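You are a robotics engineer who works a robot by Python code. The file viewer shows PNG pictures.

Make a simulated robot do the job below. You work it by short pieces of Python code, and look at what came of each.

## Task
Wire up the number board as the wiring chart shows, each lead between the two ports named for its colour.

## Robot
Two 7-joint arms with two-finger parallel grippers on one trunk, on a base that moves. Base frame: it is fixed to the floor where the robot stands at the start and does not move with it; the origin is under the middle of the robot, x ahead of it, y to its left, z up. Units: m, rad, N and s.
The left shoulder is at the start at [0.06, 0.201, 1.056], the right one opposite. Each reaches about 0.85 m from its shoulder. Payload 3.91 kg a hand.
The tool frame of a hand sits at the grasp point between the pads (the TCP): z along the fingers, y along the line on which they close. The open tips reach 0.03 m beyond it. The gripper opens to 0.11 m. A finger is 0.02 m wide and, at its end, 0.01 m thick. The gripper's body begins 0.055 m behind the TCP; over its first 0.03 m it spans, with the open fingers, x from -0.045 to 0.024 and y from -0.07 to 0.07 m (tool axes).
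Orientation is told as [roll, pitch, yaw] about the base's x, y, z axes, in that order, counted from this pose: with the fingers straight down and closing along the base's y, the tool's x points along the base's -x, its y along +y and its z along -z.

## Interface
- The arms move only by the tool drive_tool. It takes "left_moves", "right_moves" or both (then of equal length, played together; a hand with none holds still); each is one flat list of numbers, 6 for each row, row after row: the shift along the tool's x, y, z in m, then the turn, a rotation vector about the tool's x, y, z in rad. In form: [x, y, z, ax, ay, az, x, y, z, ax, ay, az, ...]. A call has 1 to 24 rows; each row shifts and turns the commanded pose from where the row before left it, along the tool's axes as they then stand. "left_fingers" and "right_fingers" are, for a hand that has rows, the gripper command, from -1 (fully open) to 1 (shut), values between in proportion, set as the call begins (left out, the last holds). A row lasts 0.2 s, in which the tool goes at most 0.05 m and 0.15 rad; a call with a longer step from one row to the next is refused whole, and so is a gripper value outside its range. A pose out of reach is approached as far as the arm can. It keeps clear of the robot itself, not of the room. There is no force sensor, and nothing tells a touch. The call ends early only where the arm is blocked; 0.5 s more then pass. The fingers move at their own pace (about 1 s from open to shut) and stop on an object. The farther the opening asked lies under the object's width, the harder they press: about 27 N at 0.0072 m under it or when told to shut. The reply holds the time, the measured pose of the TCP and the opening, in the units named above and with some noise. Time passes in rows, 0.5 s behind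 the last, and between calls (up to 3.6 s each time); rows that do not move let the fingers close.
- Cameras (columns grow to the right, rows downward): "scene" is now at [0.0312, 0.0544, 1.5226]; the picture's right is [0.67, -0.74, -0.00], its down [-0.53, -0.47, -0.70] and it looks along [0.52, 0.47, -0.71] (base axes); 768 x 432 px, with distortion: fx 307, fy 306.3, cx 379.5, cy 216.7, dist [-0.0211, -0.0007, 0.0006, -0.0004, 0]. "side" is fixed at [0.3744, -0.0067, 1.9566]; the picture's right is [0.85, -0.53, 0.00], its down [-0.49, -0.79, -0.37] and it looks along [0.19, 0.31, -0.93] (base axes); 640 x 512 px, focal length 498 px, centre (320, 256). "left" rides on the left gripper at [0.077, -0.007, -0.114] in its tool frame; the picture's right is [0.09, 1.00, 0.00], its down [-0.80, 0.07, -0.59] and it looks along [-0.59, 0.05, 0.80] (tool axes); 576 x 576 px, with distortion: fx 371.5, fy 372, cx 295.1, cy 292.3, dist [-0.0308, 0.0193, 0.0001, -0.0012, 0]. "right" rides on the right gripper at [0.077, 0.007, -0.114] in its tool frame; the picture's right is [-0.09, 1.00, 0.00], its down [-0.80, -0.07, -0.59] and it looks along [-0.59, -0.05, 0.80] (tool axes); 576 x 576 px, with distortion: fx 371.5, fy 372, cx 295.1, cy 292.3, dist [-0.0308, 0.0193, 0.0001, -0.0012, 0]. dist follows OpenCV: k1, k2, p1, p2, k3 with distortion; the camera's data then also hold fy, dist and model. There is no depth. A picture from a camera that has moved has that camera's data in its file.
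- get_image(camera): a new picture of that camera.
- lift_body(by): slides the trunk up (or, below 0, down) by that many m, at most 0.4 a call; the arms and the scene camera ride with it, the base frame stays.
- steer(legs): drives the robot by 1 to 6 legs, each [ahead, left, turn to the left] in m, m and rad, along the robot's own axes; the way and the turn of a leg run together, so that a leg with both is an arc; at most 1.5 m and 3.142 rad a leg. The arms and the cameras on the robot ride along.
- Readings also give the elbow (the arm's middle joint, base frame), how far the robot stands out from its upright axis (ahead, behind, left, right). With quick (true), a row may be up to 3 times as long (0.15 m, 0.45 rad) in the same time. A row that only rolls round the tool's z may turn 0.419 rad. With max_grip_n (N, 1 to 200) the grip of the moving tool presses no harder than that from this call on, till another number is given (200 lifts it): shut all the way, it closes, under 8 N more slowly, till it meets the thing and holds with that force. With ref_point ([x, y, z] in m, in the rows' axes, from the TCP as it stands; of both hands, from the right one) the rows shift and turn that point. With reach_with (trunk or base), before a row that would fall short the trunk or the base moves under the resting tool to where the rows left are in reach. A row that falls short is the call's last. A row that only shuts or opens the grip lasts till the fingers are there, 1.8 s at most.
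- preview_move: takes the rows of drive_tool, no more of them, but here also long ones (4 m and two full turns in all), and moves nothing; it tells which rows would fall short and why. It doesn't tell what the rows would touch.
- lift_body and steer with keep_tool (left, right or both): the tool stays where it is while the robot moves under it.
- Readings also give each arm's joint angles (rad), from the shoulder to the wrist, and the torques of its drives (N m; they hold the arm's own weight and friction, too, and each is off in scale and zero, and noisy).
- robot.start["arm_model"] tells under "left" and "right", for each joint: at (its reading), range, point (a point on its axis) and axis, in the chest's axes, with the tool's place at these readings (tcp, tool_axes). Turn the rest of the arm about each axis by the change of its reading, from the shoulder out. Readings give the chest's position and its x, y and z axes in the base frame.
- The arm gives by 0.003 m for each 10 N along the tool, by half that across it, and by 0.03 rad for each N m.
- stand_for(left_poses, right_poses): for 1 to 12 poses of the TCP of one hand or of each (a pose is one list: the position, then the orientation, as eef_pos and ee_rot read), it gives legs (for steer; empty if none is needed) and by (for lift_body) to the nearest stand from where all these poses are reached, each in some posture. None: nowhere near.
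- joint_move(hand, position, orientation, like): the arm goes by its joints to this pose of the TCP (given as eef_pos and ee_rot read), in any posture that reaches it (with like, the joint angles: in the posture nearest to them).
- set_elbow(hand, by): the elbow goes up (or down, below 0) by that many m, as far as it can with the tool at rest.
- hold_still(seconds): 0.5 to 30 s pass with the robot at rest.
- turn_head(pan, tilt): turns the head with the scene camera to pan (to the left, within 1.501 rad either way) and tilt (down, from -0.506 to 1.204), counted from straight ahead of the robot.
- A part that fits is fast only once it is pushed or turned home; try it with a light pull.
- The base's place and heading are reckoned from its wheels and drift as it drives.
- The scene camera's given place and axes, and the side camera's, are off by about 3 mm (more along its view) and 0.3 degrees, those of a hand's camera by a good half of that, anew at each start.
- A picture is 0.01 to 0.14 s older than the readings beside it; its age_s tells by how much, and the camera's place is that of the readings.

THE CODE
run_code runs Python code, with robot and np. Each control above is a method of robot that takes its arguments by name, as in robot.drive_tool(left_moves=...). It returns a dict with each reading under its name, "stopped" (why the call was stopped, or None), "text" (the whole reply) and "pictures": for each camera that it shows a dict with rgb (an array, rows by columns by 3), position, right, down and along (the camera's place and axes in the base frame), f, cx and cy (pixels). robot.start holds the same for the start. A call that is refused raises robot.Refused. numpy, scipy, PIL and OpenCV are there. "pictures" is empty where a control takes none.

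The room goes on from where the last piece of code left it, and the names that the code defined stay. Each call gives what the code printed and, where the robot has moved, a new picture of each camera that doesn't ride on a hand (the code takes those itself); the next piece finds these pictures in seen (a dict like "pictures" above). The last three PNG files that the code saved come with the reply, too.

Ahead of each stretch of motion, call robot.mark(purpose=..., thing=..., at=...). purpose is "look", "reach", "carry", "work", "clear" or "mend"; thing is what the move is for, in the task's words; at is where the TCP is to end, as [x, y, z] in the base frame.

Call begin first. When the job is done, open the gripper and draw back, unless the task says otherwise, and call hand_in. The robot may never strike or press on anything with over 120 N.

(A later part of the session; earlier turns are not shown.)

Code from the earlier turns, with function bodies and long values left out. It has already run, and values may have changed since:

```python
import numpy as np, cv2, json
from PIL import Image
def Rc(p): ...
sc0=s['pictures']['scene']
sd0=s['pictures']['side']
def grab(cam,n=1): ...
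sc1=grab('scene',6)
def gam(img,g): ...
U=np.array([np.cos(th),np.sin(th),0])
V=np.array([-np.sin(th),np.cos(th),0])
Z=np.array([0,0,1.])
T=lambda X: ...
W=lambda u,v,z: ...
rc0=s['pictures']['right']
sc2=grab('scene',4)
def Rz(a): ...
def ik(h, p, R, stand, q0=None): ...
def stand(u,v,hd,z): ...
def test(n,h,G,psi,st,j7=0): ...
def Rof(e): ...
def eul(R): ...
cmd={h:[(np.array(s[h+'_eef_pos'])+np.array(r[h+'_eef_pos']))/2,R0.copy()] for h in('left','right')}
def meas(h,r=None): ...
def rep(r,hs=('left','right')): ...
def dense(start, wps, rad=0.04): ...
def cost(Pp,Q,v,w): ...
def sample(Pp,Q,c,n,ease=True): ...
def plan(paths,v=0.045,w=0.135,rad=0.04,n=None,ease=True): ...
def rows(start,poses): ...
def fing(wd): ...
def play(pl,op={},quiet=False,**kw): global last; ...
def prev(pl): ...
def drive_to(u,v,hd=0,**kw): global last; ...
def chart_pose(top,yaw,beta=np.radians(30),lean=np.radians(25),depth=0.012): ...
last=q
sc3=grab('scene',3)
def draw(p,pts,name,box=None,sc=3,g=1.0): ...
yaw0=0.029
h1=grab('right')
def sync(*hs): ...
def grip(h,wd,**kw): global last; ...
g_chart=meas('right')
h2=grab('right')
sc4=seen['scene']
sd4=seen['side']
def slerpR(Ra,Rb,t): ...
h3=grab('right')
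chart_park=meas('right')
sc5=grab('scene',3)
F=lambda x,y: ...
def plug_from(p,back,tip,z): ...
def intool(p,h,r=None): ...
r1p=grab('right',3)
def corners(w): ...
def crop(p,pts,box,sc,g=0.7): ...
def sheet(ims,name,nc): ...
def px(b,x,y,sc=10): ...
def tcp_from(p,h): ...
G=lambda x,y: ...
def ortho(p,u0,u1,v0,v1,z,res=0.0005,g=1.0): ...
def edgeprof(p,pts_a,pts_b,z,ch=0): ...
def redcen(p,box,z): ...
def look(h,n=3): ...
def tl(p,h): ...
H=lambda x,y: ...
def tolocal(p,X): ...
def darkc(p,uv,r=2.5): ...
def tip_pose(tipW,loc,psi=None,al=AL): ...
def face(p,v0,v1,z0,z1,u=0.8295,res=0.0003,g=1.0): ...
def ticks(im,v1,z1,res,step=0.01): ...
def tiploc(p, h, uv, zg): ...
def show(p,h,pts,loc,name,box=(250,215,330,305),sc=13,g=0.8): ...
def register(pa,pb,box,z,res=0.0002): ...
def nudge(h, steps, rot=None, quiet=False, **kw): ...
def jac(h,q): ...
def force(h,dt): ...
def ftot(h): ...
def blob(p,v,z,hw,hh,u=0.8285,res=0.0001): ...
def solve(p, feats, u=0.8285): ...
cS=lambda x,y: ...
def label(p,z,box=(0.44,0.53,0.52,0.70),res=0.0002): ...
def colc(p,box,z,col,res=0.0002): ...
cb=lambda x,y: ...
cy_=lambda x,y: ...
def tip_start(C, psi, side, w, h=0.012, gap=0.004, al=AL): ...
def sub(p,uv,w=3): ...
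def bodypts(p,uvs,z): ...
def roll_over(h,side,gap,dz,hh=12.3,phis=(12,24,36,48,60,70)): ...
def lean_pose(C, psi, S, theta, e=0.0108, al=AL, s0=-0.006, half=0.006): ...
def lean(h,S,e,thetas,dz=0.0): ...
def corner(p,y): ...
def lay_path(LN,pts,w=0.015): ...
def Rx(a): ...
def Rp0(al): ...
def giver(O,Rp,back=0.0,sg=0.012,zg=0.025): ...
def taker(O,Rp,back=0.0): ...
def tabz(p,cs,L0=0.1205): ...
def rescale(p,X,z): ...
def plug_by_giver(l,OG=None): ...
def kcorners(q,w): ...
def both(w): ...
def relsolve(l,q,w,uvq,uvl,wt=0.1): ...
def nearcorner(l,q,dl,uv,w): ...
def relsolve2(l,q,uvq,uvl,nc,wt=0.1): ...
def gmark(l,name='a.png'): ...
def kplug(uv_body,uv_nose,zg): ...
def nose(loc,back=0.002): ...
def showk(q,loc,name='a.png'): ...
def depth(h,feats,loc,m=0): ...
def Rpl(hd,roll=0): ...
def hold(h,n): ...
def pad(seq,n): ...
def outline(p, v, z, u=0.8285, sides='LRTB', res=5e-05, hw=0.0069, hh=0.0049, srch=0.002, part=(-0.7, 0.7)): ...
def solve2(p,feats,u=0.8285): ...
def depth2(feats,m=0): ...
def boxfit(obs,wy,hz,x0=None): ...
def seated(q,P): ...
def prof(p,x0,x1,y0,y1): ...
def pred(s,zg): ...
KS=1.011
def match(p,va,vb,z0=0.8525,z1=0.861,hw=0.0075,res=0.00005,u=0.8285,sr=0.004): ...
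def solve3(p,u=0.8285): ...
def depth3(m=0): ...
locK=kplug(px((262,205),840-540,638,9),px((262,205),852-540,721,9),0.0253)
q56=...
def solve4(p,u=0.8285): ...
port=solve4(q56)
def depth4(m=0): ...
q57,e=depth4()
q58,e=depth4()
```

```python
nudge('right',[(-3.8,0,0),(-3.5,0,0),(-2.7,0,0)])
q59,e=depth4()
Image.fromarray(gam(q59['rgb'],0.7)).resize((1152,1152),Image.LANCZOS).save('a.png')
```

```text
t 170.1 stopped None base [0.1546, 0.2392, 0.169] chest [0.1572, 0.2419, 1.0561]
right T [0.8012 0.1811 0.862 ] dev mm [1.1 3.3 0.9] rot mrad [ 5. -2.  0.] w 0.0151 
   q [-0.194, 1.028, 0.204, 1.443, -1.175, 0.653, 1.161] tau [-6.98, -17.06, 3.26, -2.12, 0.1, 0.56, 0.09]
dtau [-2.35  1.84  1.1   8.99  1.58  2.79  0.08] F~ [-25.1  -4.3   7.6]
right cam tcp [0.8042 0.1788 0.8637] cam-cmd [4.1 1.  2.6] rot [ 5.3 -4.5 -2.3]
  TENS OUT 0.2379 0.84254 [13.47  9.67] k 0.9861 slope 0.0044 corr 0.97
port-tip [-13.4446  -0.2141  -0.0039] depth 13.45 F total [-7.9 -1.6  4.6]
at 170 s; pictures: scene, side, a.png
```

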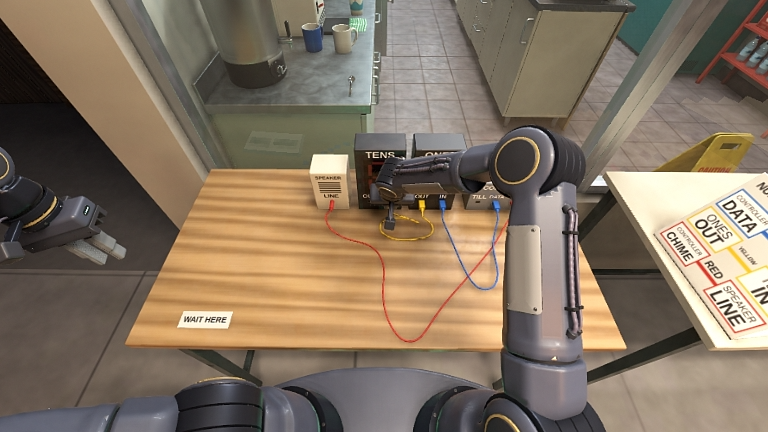

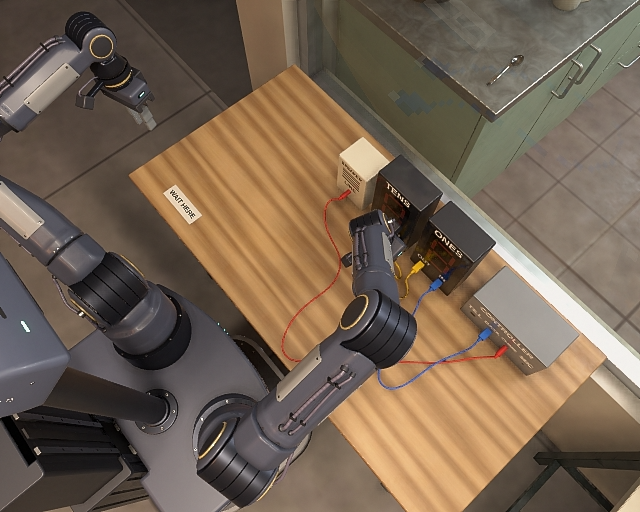

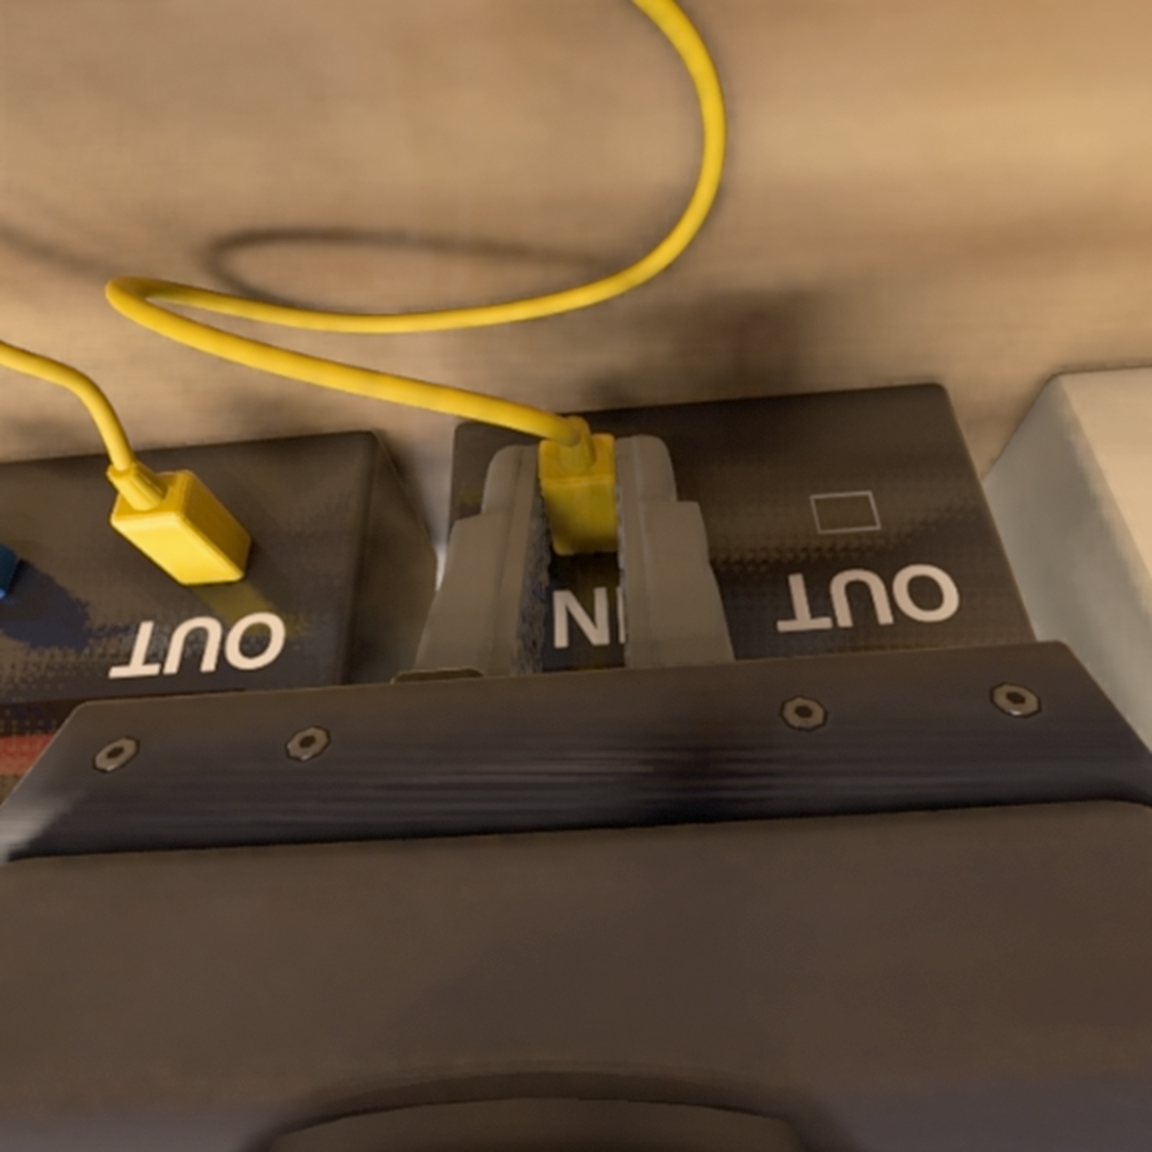

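```python
def up(p,sc): return Image.fromarray(p['rgb']).resize((int(p['rgb'].shape[1]*sc),int(p['rgb'].shape[0]*sc)),Image.LANCZOS)
up(sd0,2).save('a.png')
sheet([up(p,1.1) for p in (sc0,sc1,sc2,sc3,sc4,sc5)],'b.png',2)
sheet([up(p,1.0) for p in (rc0,h1,h2,h3,r1p,sd4)],'c.png',3)
x,y,h0=last['robot x, y, heading']
for vv in (0.21,0.12,0.05,-0.04):
    S=stand(0.18,vv,0,0);St_=[S[0],S[1],S[2],1.058]
    a=ik('right',chart_park[0],chart_park[1],St_,[0.8,0.6,0,1.4,0,1,0]);b=ik('right',g_chart[0],g_chart[1],St_,[0,0.6,0,1.4,0,1,0])
    print(vv,np.round(a[0],2),np.round(a[1:],3),np.round(b[0],2),np.round(b[1:],3))
print(np.round(T(chart_park[1][:,2]),3),np.round(T(g_chart[1][:,2]),3),np.round(T(g_chart[1][:,0]),3))
```

```text
0.21 [ 1.22  1.05  0.1   0.03  0.44  1.46 -1.03] [0.094 0.479 0.   ] [-0.06  0.74  0.14  1.27  0.16  1.49 -1.28] [0.    0.    0.515]
0.12 [ 1.18  1.04  0.1   0.03  0.44  1.66 -0.99] [0.053 0.269 0.   ] [-0.21  0.84  0.15  1.2   0.19  1.42 -1.14] [0.    0.    0.587]
0.05 [ 1.13  1.03  0.09  0.03  0.44  1.8  -0.95] [0.022 0.107 0.   ] [-0.33  0.94  0.16  1.1   0.21  1.39 -1.04] [0.    0.    0.613]
-0.04 [ 1.09  0.71  0.1   0.69  0.41  1.57 -1.02] [0.    0.    0.433] [-0.48  1.11  0.15  0.86  0.24  1.42 -0.91] [0.    0.    0.592]
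[ 0.472  0.403 -0.784] [-0.378  0.488 -0.787] [-0.184 -0.872 -0.453]
at 170 s; pictures: a.png, b.png, c.png
```

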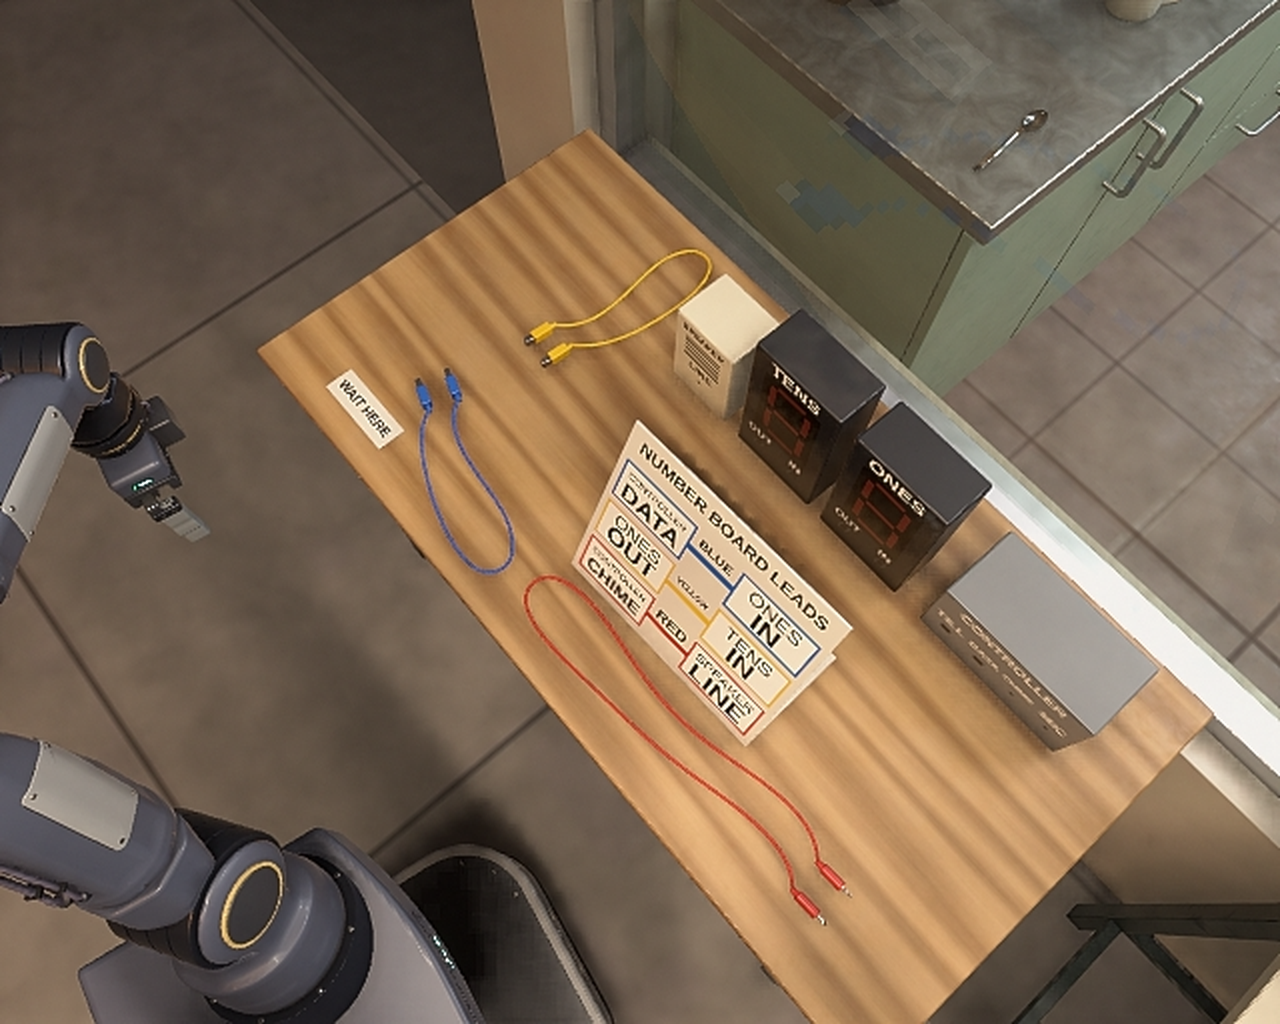

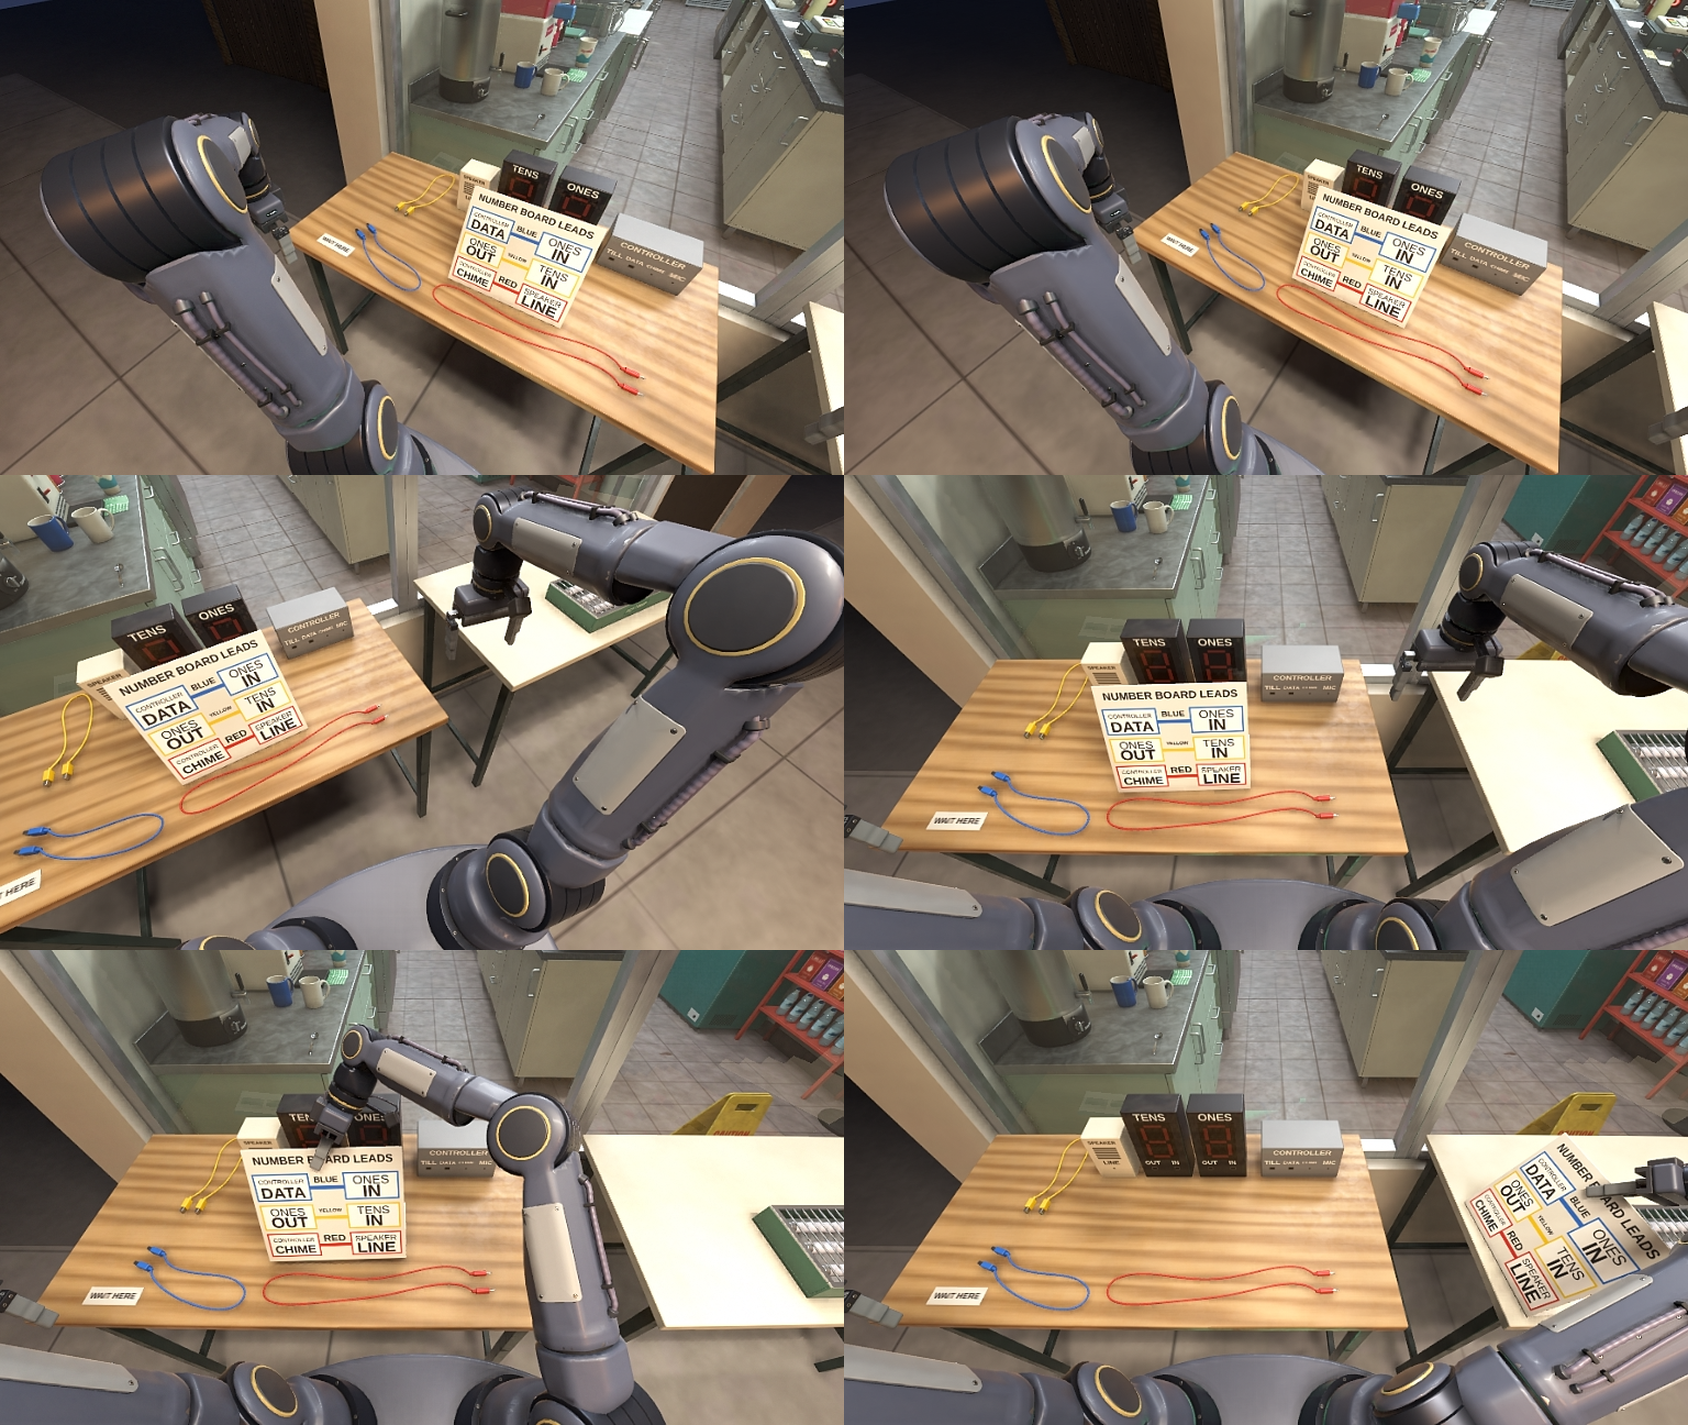

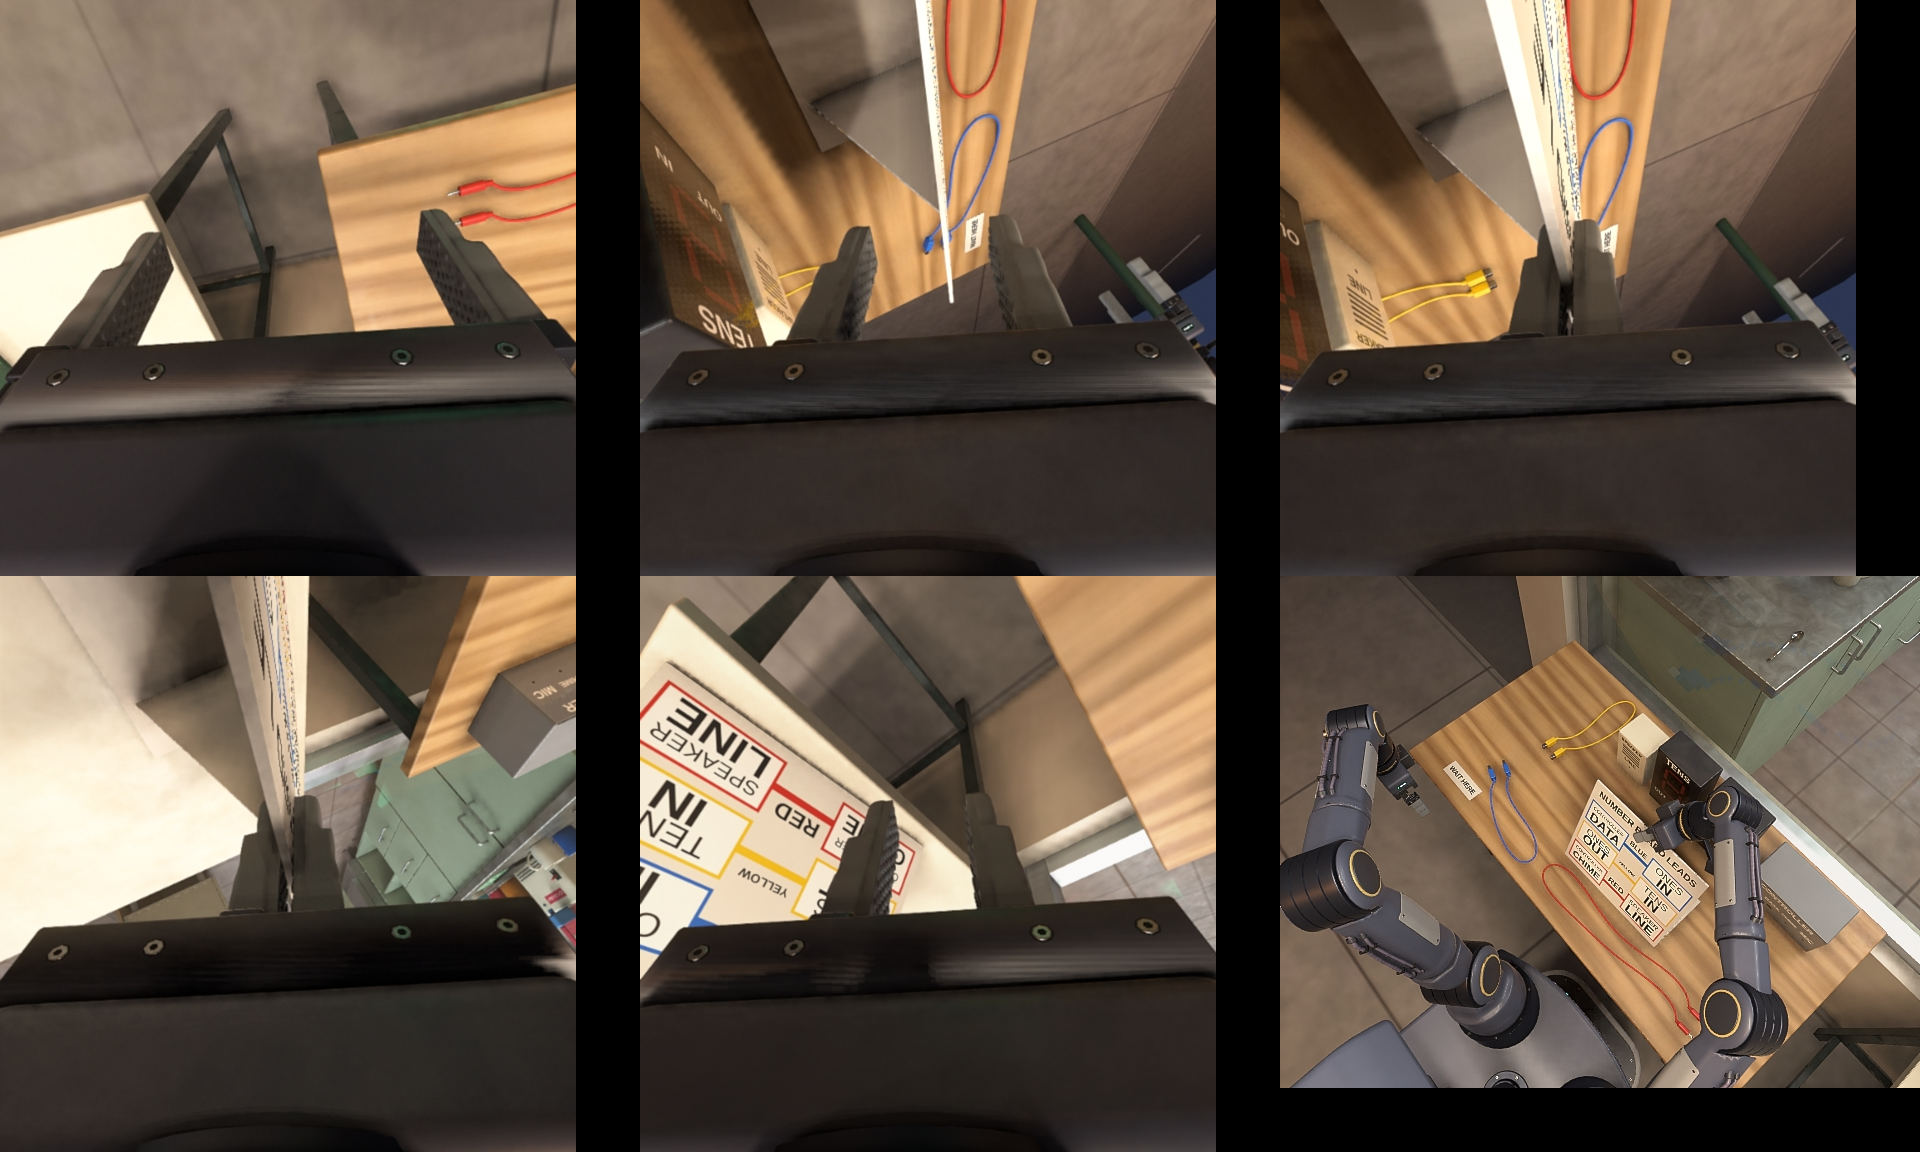

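```python
pR,RR_=cmd['right']
robot.mark(purpose='clear',thing='yellow lead',at=(pR-0.06*RR_[:,2]).tolist())
nudge('right',[(1.8,0,0),(0,0,0),(0,0,0)],op={'right':0.036})
pR,RR_=cmd['right']
Rc=chart_park[1]
trav=(chart_park[0]-0.13*Rc[:,2]+W(0.01,0.25,0),Rc)
wr=[(pR-0.07*RR_[:,2],RR_),(W(0.69,0.08,1.04),slerpR(RR_,Rc,0.2)),(W(0.62,-0.22,1.125),slerpR(RR_,Rc,0.6)),trav]
pl=plan({'right':wr},v=0.045,rad=0.03)
o=prev(pl)
if 'every row' in o['text'] and last['right_grip_width']>0.03:
    play(pl)
    sdF=grab('side',4);scF=grab('scene',4)
    def foot(p,du=0,dv=0,dy=0,ims=None):
        im=ortho(p,0.40,0.90,-0.25,0.45,0.802,0.0005,0.9).copy()
        c=np.array([0.6385+du,0.132+dv]);a=yaw0+dy;R2=np.array([[np.cos(a),-np.sin(a)],[np.sin(a),np.cos(a)]])
        P=[c+R2@np.array(k) for k in((-0.0765,-0.15),(0.0765,-0.15),(0.0765,0.15),(-0.0765,0.15))]
        cv2.polylines(im,[np.array([[(0.45-v)/0.0005,(0.90-u)/0.0005] for u,v in P]).round().astype(np.int32)],True,(0,255,0),1);return Image.fromarray(im)
    foot(sdF).save('a.png');foot(scF).save('b.png');foot(sd0).save('c.png')
```

```text
t 170.9 stopped None base [0.1542, 0.2391, 0.169] chest [0.1564, 0.2416, 1.0573]
right T [0.8001 0.1816 0.8641] dev mm [-1.8  3.8  3. ] rot mrad [5. 2. 0.] w 0.0357 
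   q [-0.188, 1.028, 0.208, 1.442, -1.168, 0.656, 1.148] tau [-5.77, -16.49, 3.41, -4.8, -0.22, -0.12, 0.03]
dtau [ 1.21  0.57  0.15 -2.68 -0.32 -0.68 -0.06] F~ [ 7.3  1.5 -3.6]
21 rows: right hand would fall short: row 20, 21 (row 20: joint 6 at its end (1 is at the shoulder); short by 0.005 m and 0.0 rad; the last pose is in reach with the trunk moved by 0.05 m; with reach_with the robot looks for a place from which the rows are in reach)
at 171 s; pictures: scene, side
```

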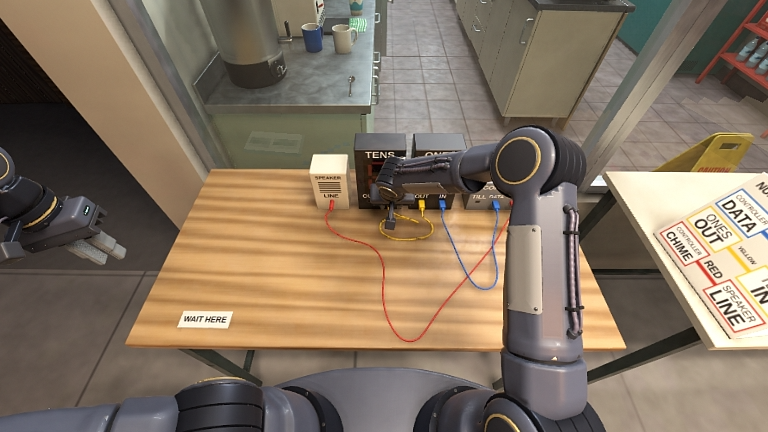

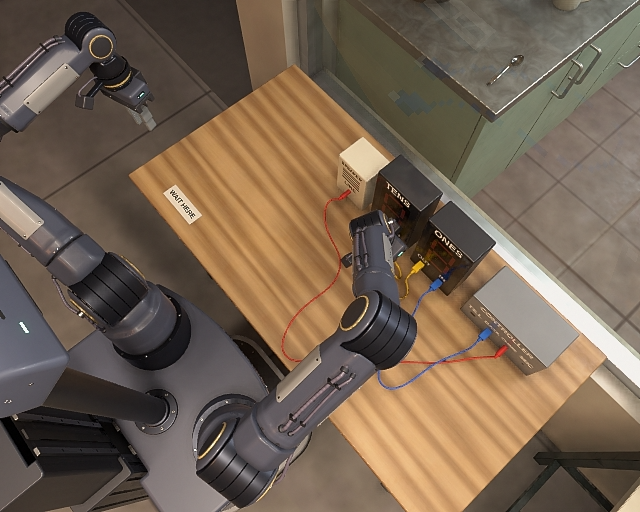

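```python
trav=(chart_park[0]-0.12*Rc[:,2]+W(0.015,0.29,0),Rc)
wr=[(pR-0.07*RR_[:,2],RR_),(W(0.69,0.08,1.04),slerpR(RR_,Rc,0.2)),(W(0.62,-0.22,1.115),slerpR(RR_,Rc,0.6)),trav]
pl=plan({'right':wr},v=0.045,rad=0.03)
o=prev(pl)
def foot(p,du=0,dv=0,dy=0,ims=None):
    im=ortho(p,0.40,0.90,-0.25,0.45,0.802,0.0005,0.9).copy()
    c=np.array([0.6385+du,0.132+dv]);a=yaw0+dy;R2=np.array([[np.cos(a),-np.sin(a)],[np.sin(a),np.cos(a)]])
    P=[c+R2@np.array(k) for k in((-0.0765,-0.15),(0.0765,-0.15),(0.0765,0.15),(-0.0765,0.15))]
    cv2.polylines(im,[np.array([[(0.45-v)/0.0005,(0.90-u)/0.0005] for u,v in P]).round().astype(np.int32)],True,(0,255,0),1);return Image.fromarray(im)
if 'every row' in o['text']:
    robot.mark(purpose='reach',thing='wiring chart',at=chart_park[0].tolist())
    play(pl)
    sdF=grab('side',4);scF=grab('scene',4)
    foot(sdF).save('a.png');foot(scF).save('b.png');foot(sd0).save('c.png')
```

```text
19 rows: every row is in reach
t 175.3 stopped None base [0.1543, 0.2391, 0.169] chest [0.1562, 0.2402, 1.0573]
right T [ 0.5565 -0.4532  1.1264] dev mm [0.3 1.  1.9] rot mrad [ 7.  5. -1.] w 0.0357 
   q [1.171, 0.621, 0.112, 0.527, 0.44, 1.836, -0.969] tau [-2.92, -19.65, 1.25, -6.07, 0.4, 0.07, 0.06]
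Traceback (most recent call last):
  File "code123", line 14, in <module>
    foot(sdF).save('a.png');foot(scF).save('b.png');foot(sd0).save('c.png')
    ~~~~^^^^^
  File "code123", line 6, in foot
    im=ortho(p,0.40,0.90,-0.25,0.45,0.802,0.0005,0.9).copy()
       ~~~~~^^^^^^^^^^^^^^^^^^^^^^^^^^^^^^^^^^^^^^^^^
  File "code20", line 4, in ortho
    X=UU[...,None]*U+VV[...,None]*V+z*Z;uv=proj(p,X.reshape(-1,3)).reshape(*UU.shape,2).astype(np.float32)
                                           ~~~~^^^^^^^^^^^^^^^^^^^
  File "code2", line 12, in proj
    X=np.atleast_2d(np.array(X,float)); c=(X-p['position'])@Rc(p).T
                                                            ~~^^^
TypeError: 'numpy.ndarray' object is not callable
at 175 s; pictures: scene, side
```

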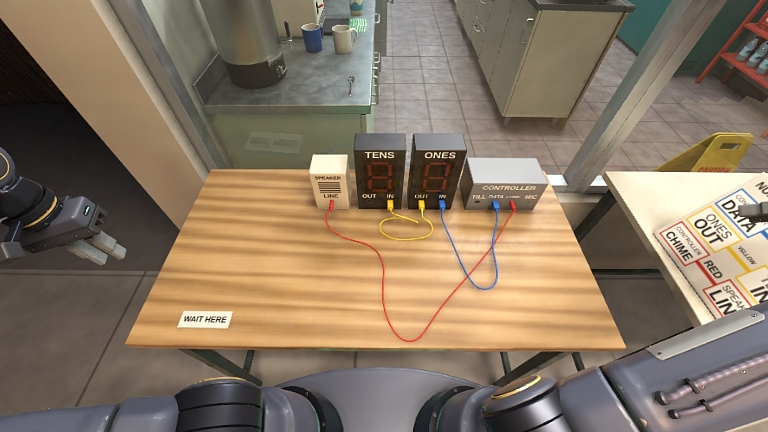

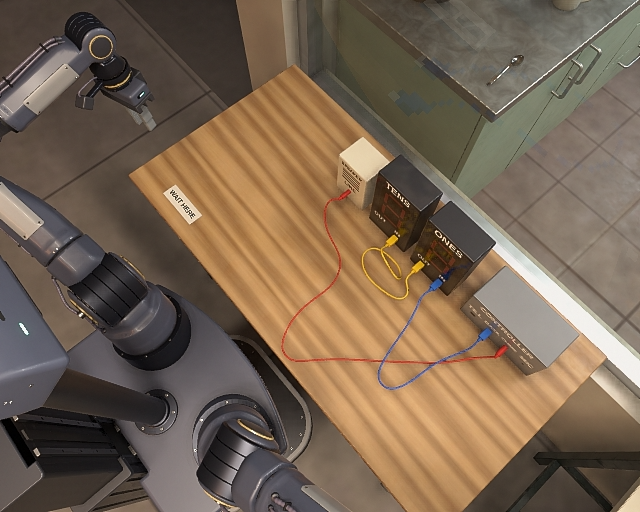

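```python
RCH=chart_park[1].copy()
def Rc(p): return np.array([p['right'],p['down'],p['along']],float)
foot(sdF).save('a.png');foot(scF).save('b.png');foot(sd0).save('c.png')
```

```text
at 175 s; pictures: a.png, b.png, c.png
```

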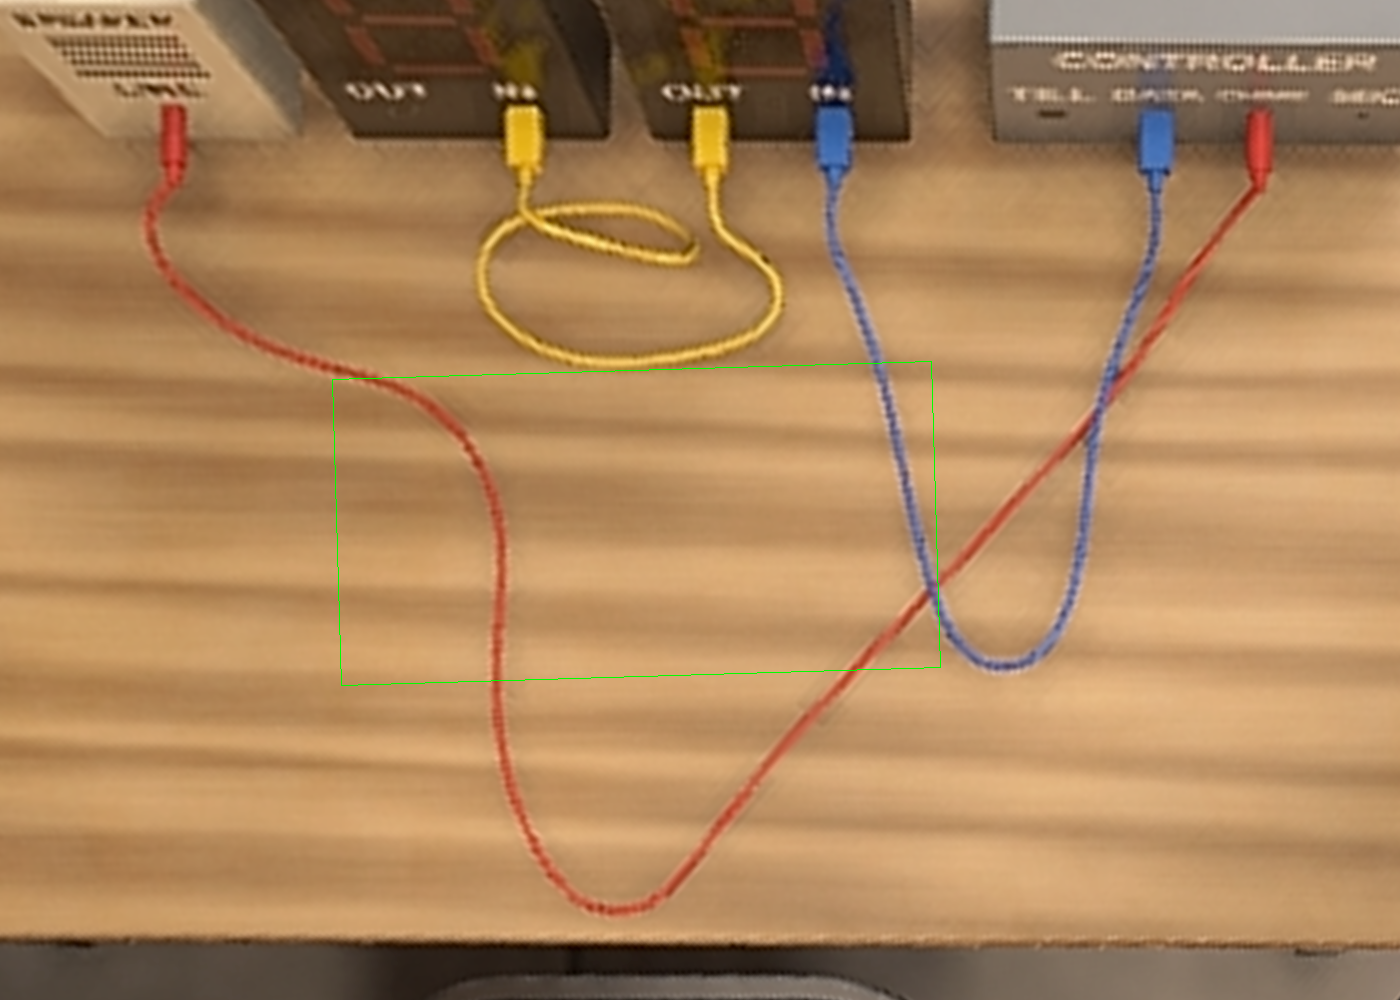

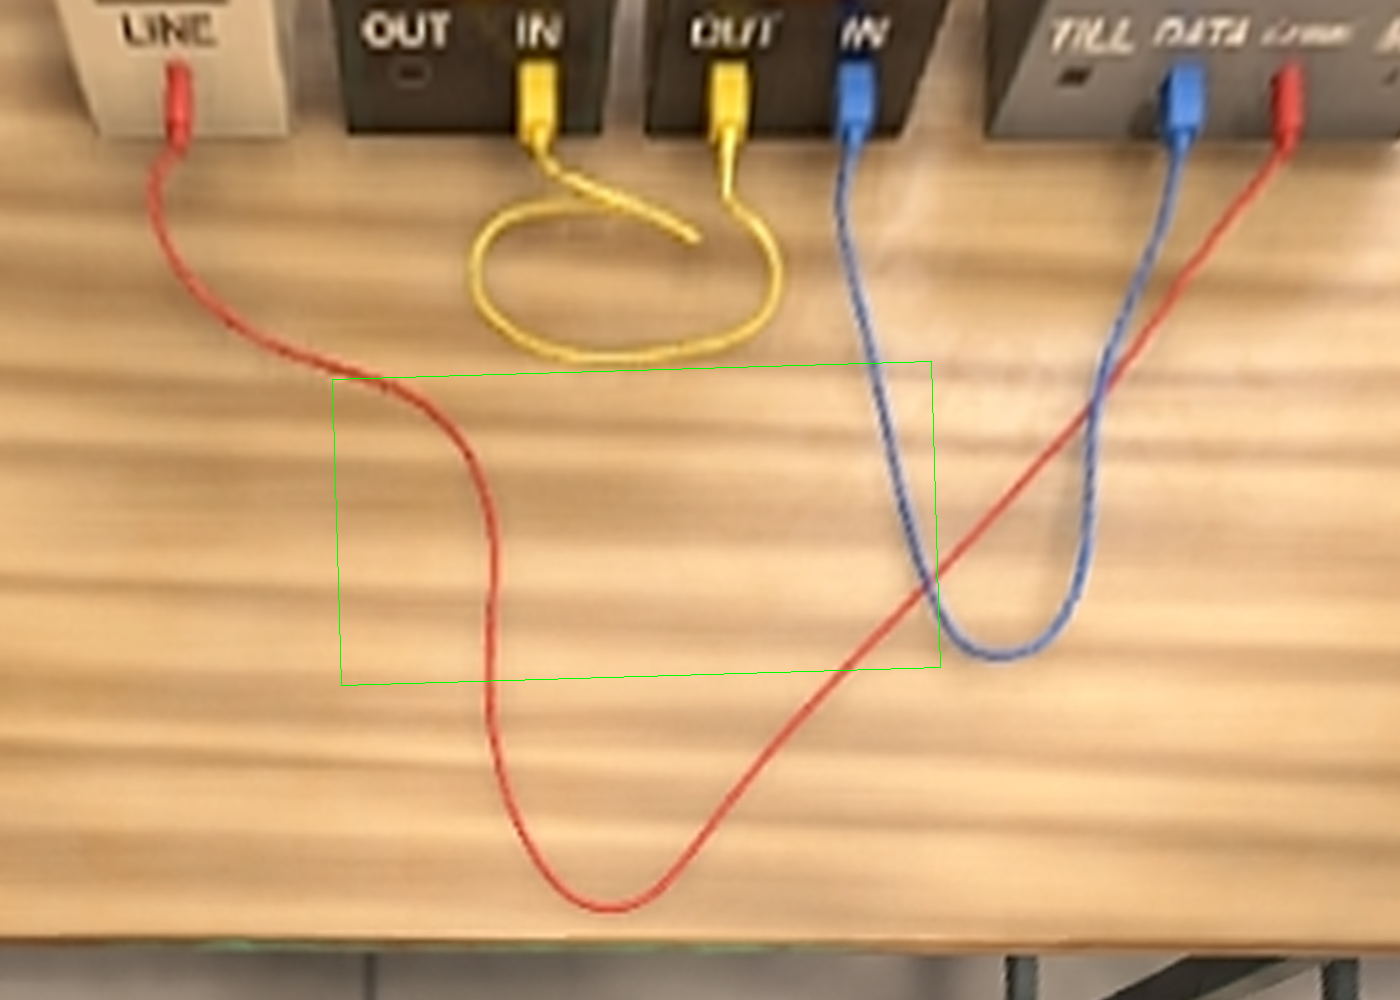

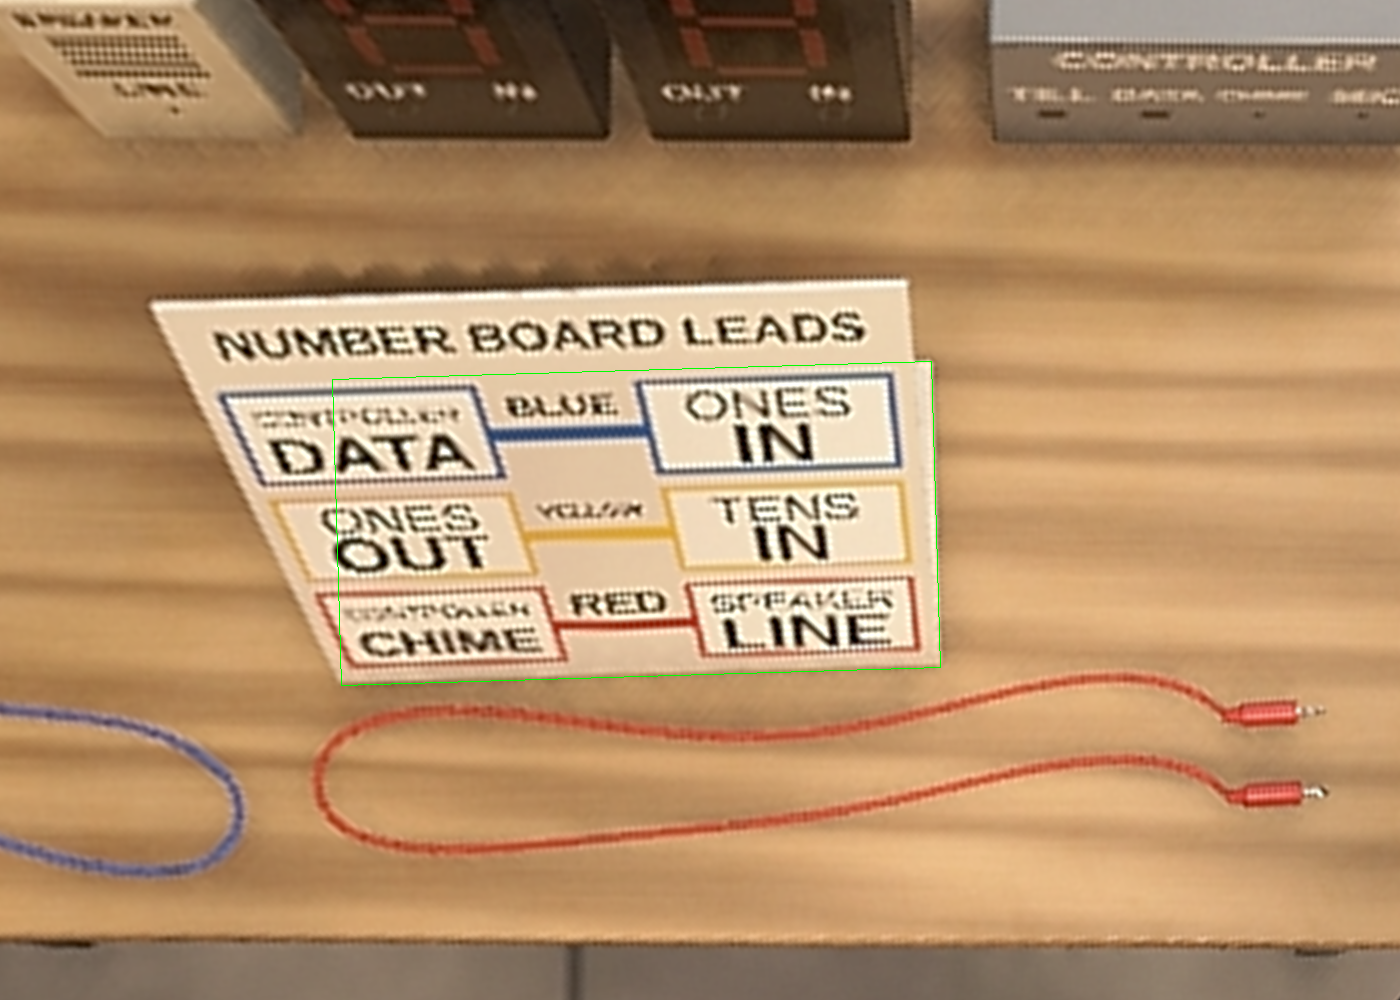

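```python
robot.mark(purpose='reach',thing='wiring chart',at=chart_park[0].tolist())
drive_to(0.18,-0.04)
q60=look('right');sc6=grab('scene',4)
def chart_pts(top,yaw,lean=np.radians(25)):
    a=Rz(yaw)@U;b=Rz(yaw)@V;dn=-np.sin(lean)*a-np.cos(lean)*Z
    return [top+0.15*b,top,top-0.15*b,top+0.15*b+0.265*dn,top-0.15*b+0.265*dn]
cp=chart_pts(W(0.60,-0.70,1.04),-1.5)
draw(q60,cp+[chart_park[0]],'a.png',None,2,0.8)
draw(sc6,cp,'b.png',(500,120,768,400),4,1.0)
draw(sc5,cp,'c.png',(500,120,768,400),4,1.0)
```

```text
t 177.4 stopped None base [0.1853, -0.0117, 0.169] chest [0.1869, -0.0131, 1.0573]
left T [0.5076 0.4484 1.0636] dev mm [-2.1 -9.1  3.6] rot mrad [ 8. -3.  1.] w 0.0258 
   q [1.768, 0.77, 1.866, 1.576, -0.972, 1.73, 0.232] tau [-1.3, -13.9, 5.87, -3.84, 0.33, 0.14, 0.03]
right T [ 0.5451 -0.7071  1.1269] dev mm [-0.7 -0.4  2.4] rot mrad [ 7.  5. -1.] w 0.0357 
   q [1.169, 0.623, 0.112, 0.52, 0.44, 1.838, -0.967] tau [-2.67, -19.23, 1.15, -6.43, 0.4, 0.15, 0.07]
right cam tcp [ 0.5473 -0.7098  1.1263] cam-cmd [ 1.5 -3.1  1.9] rot [ 6.8  5.8 -0.4]
at 177 s; pictures: scene, side, a.png, b.png, c.png
```

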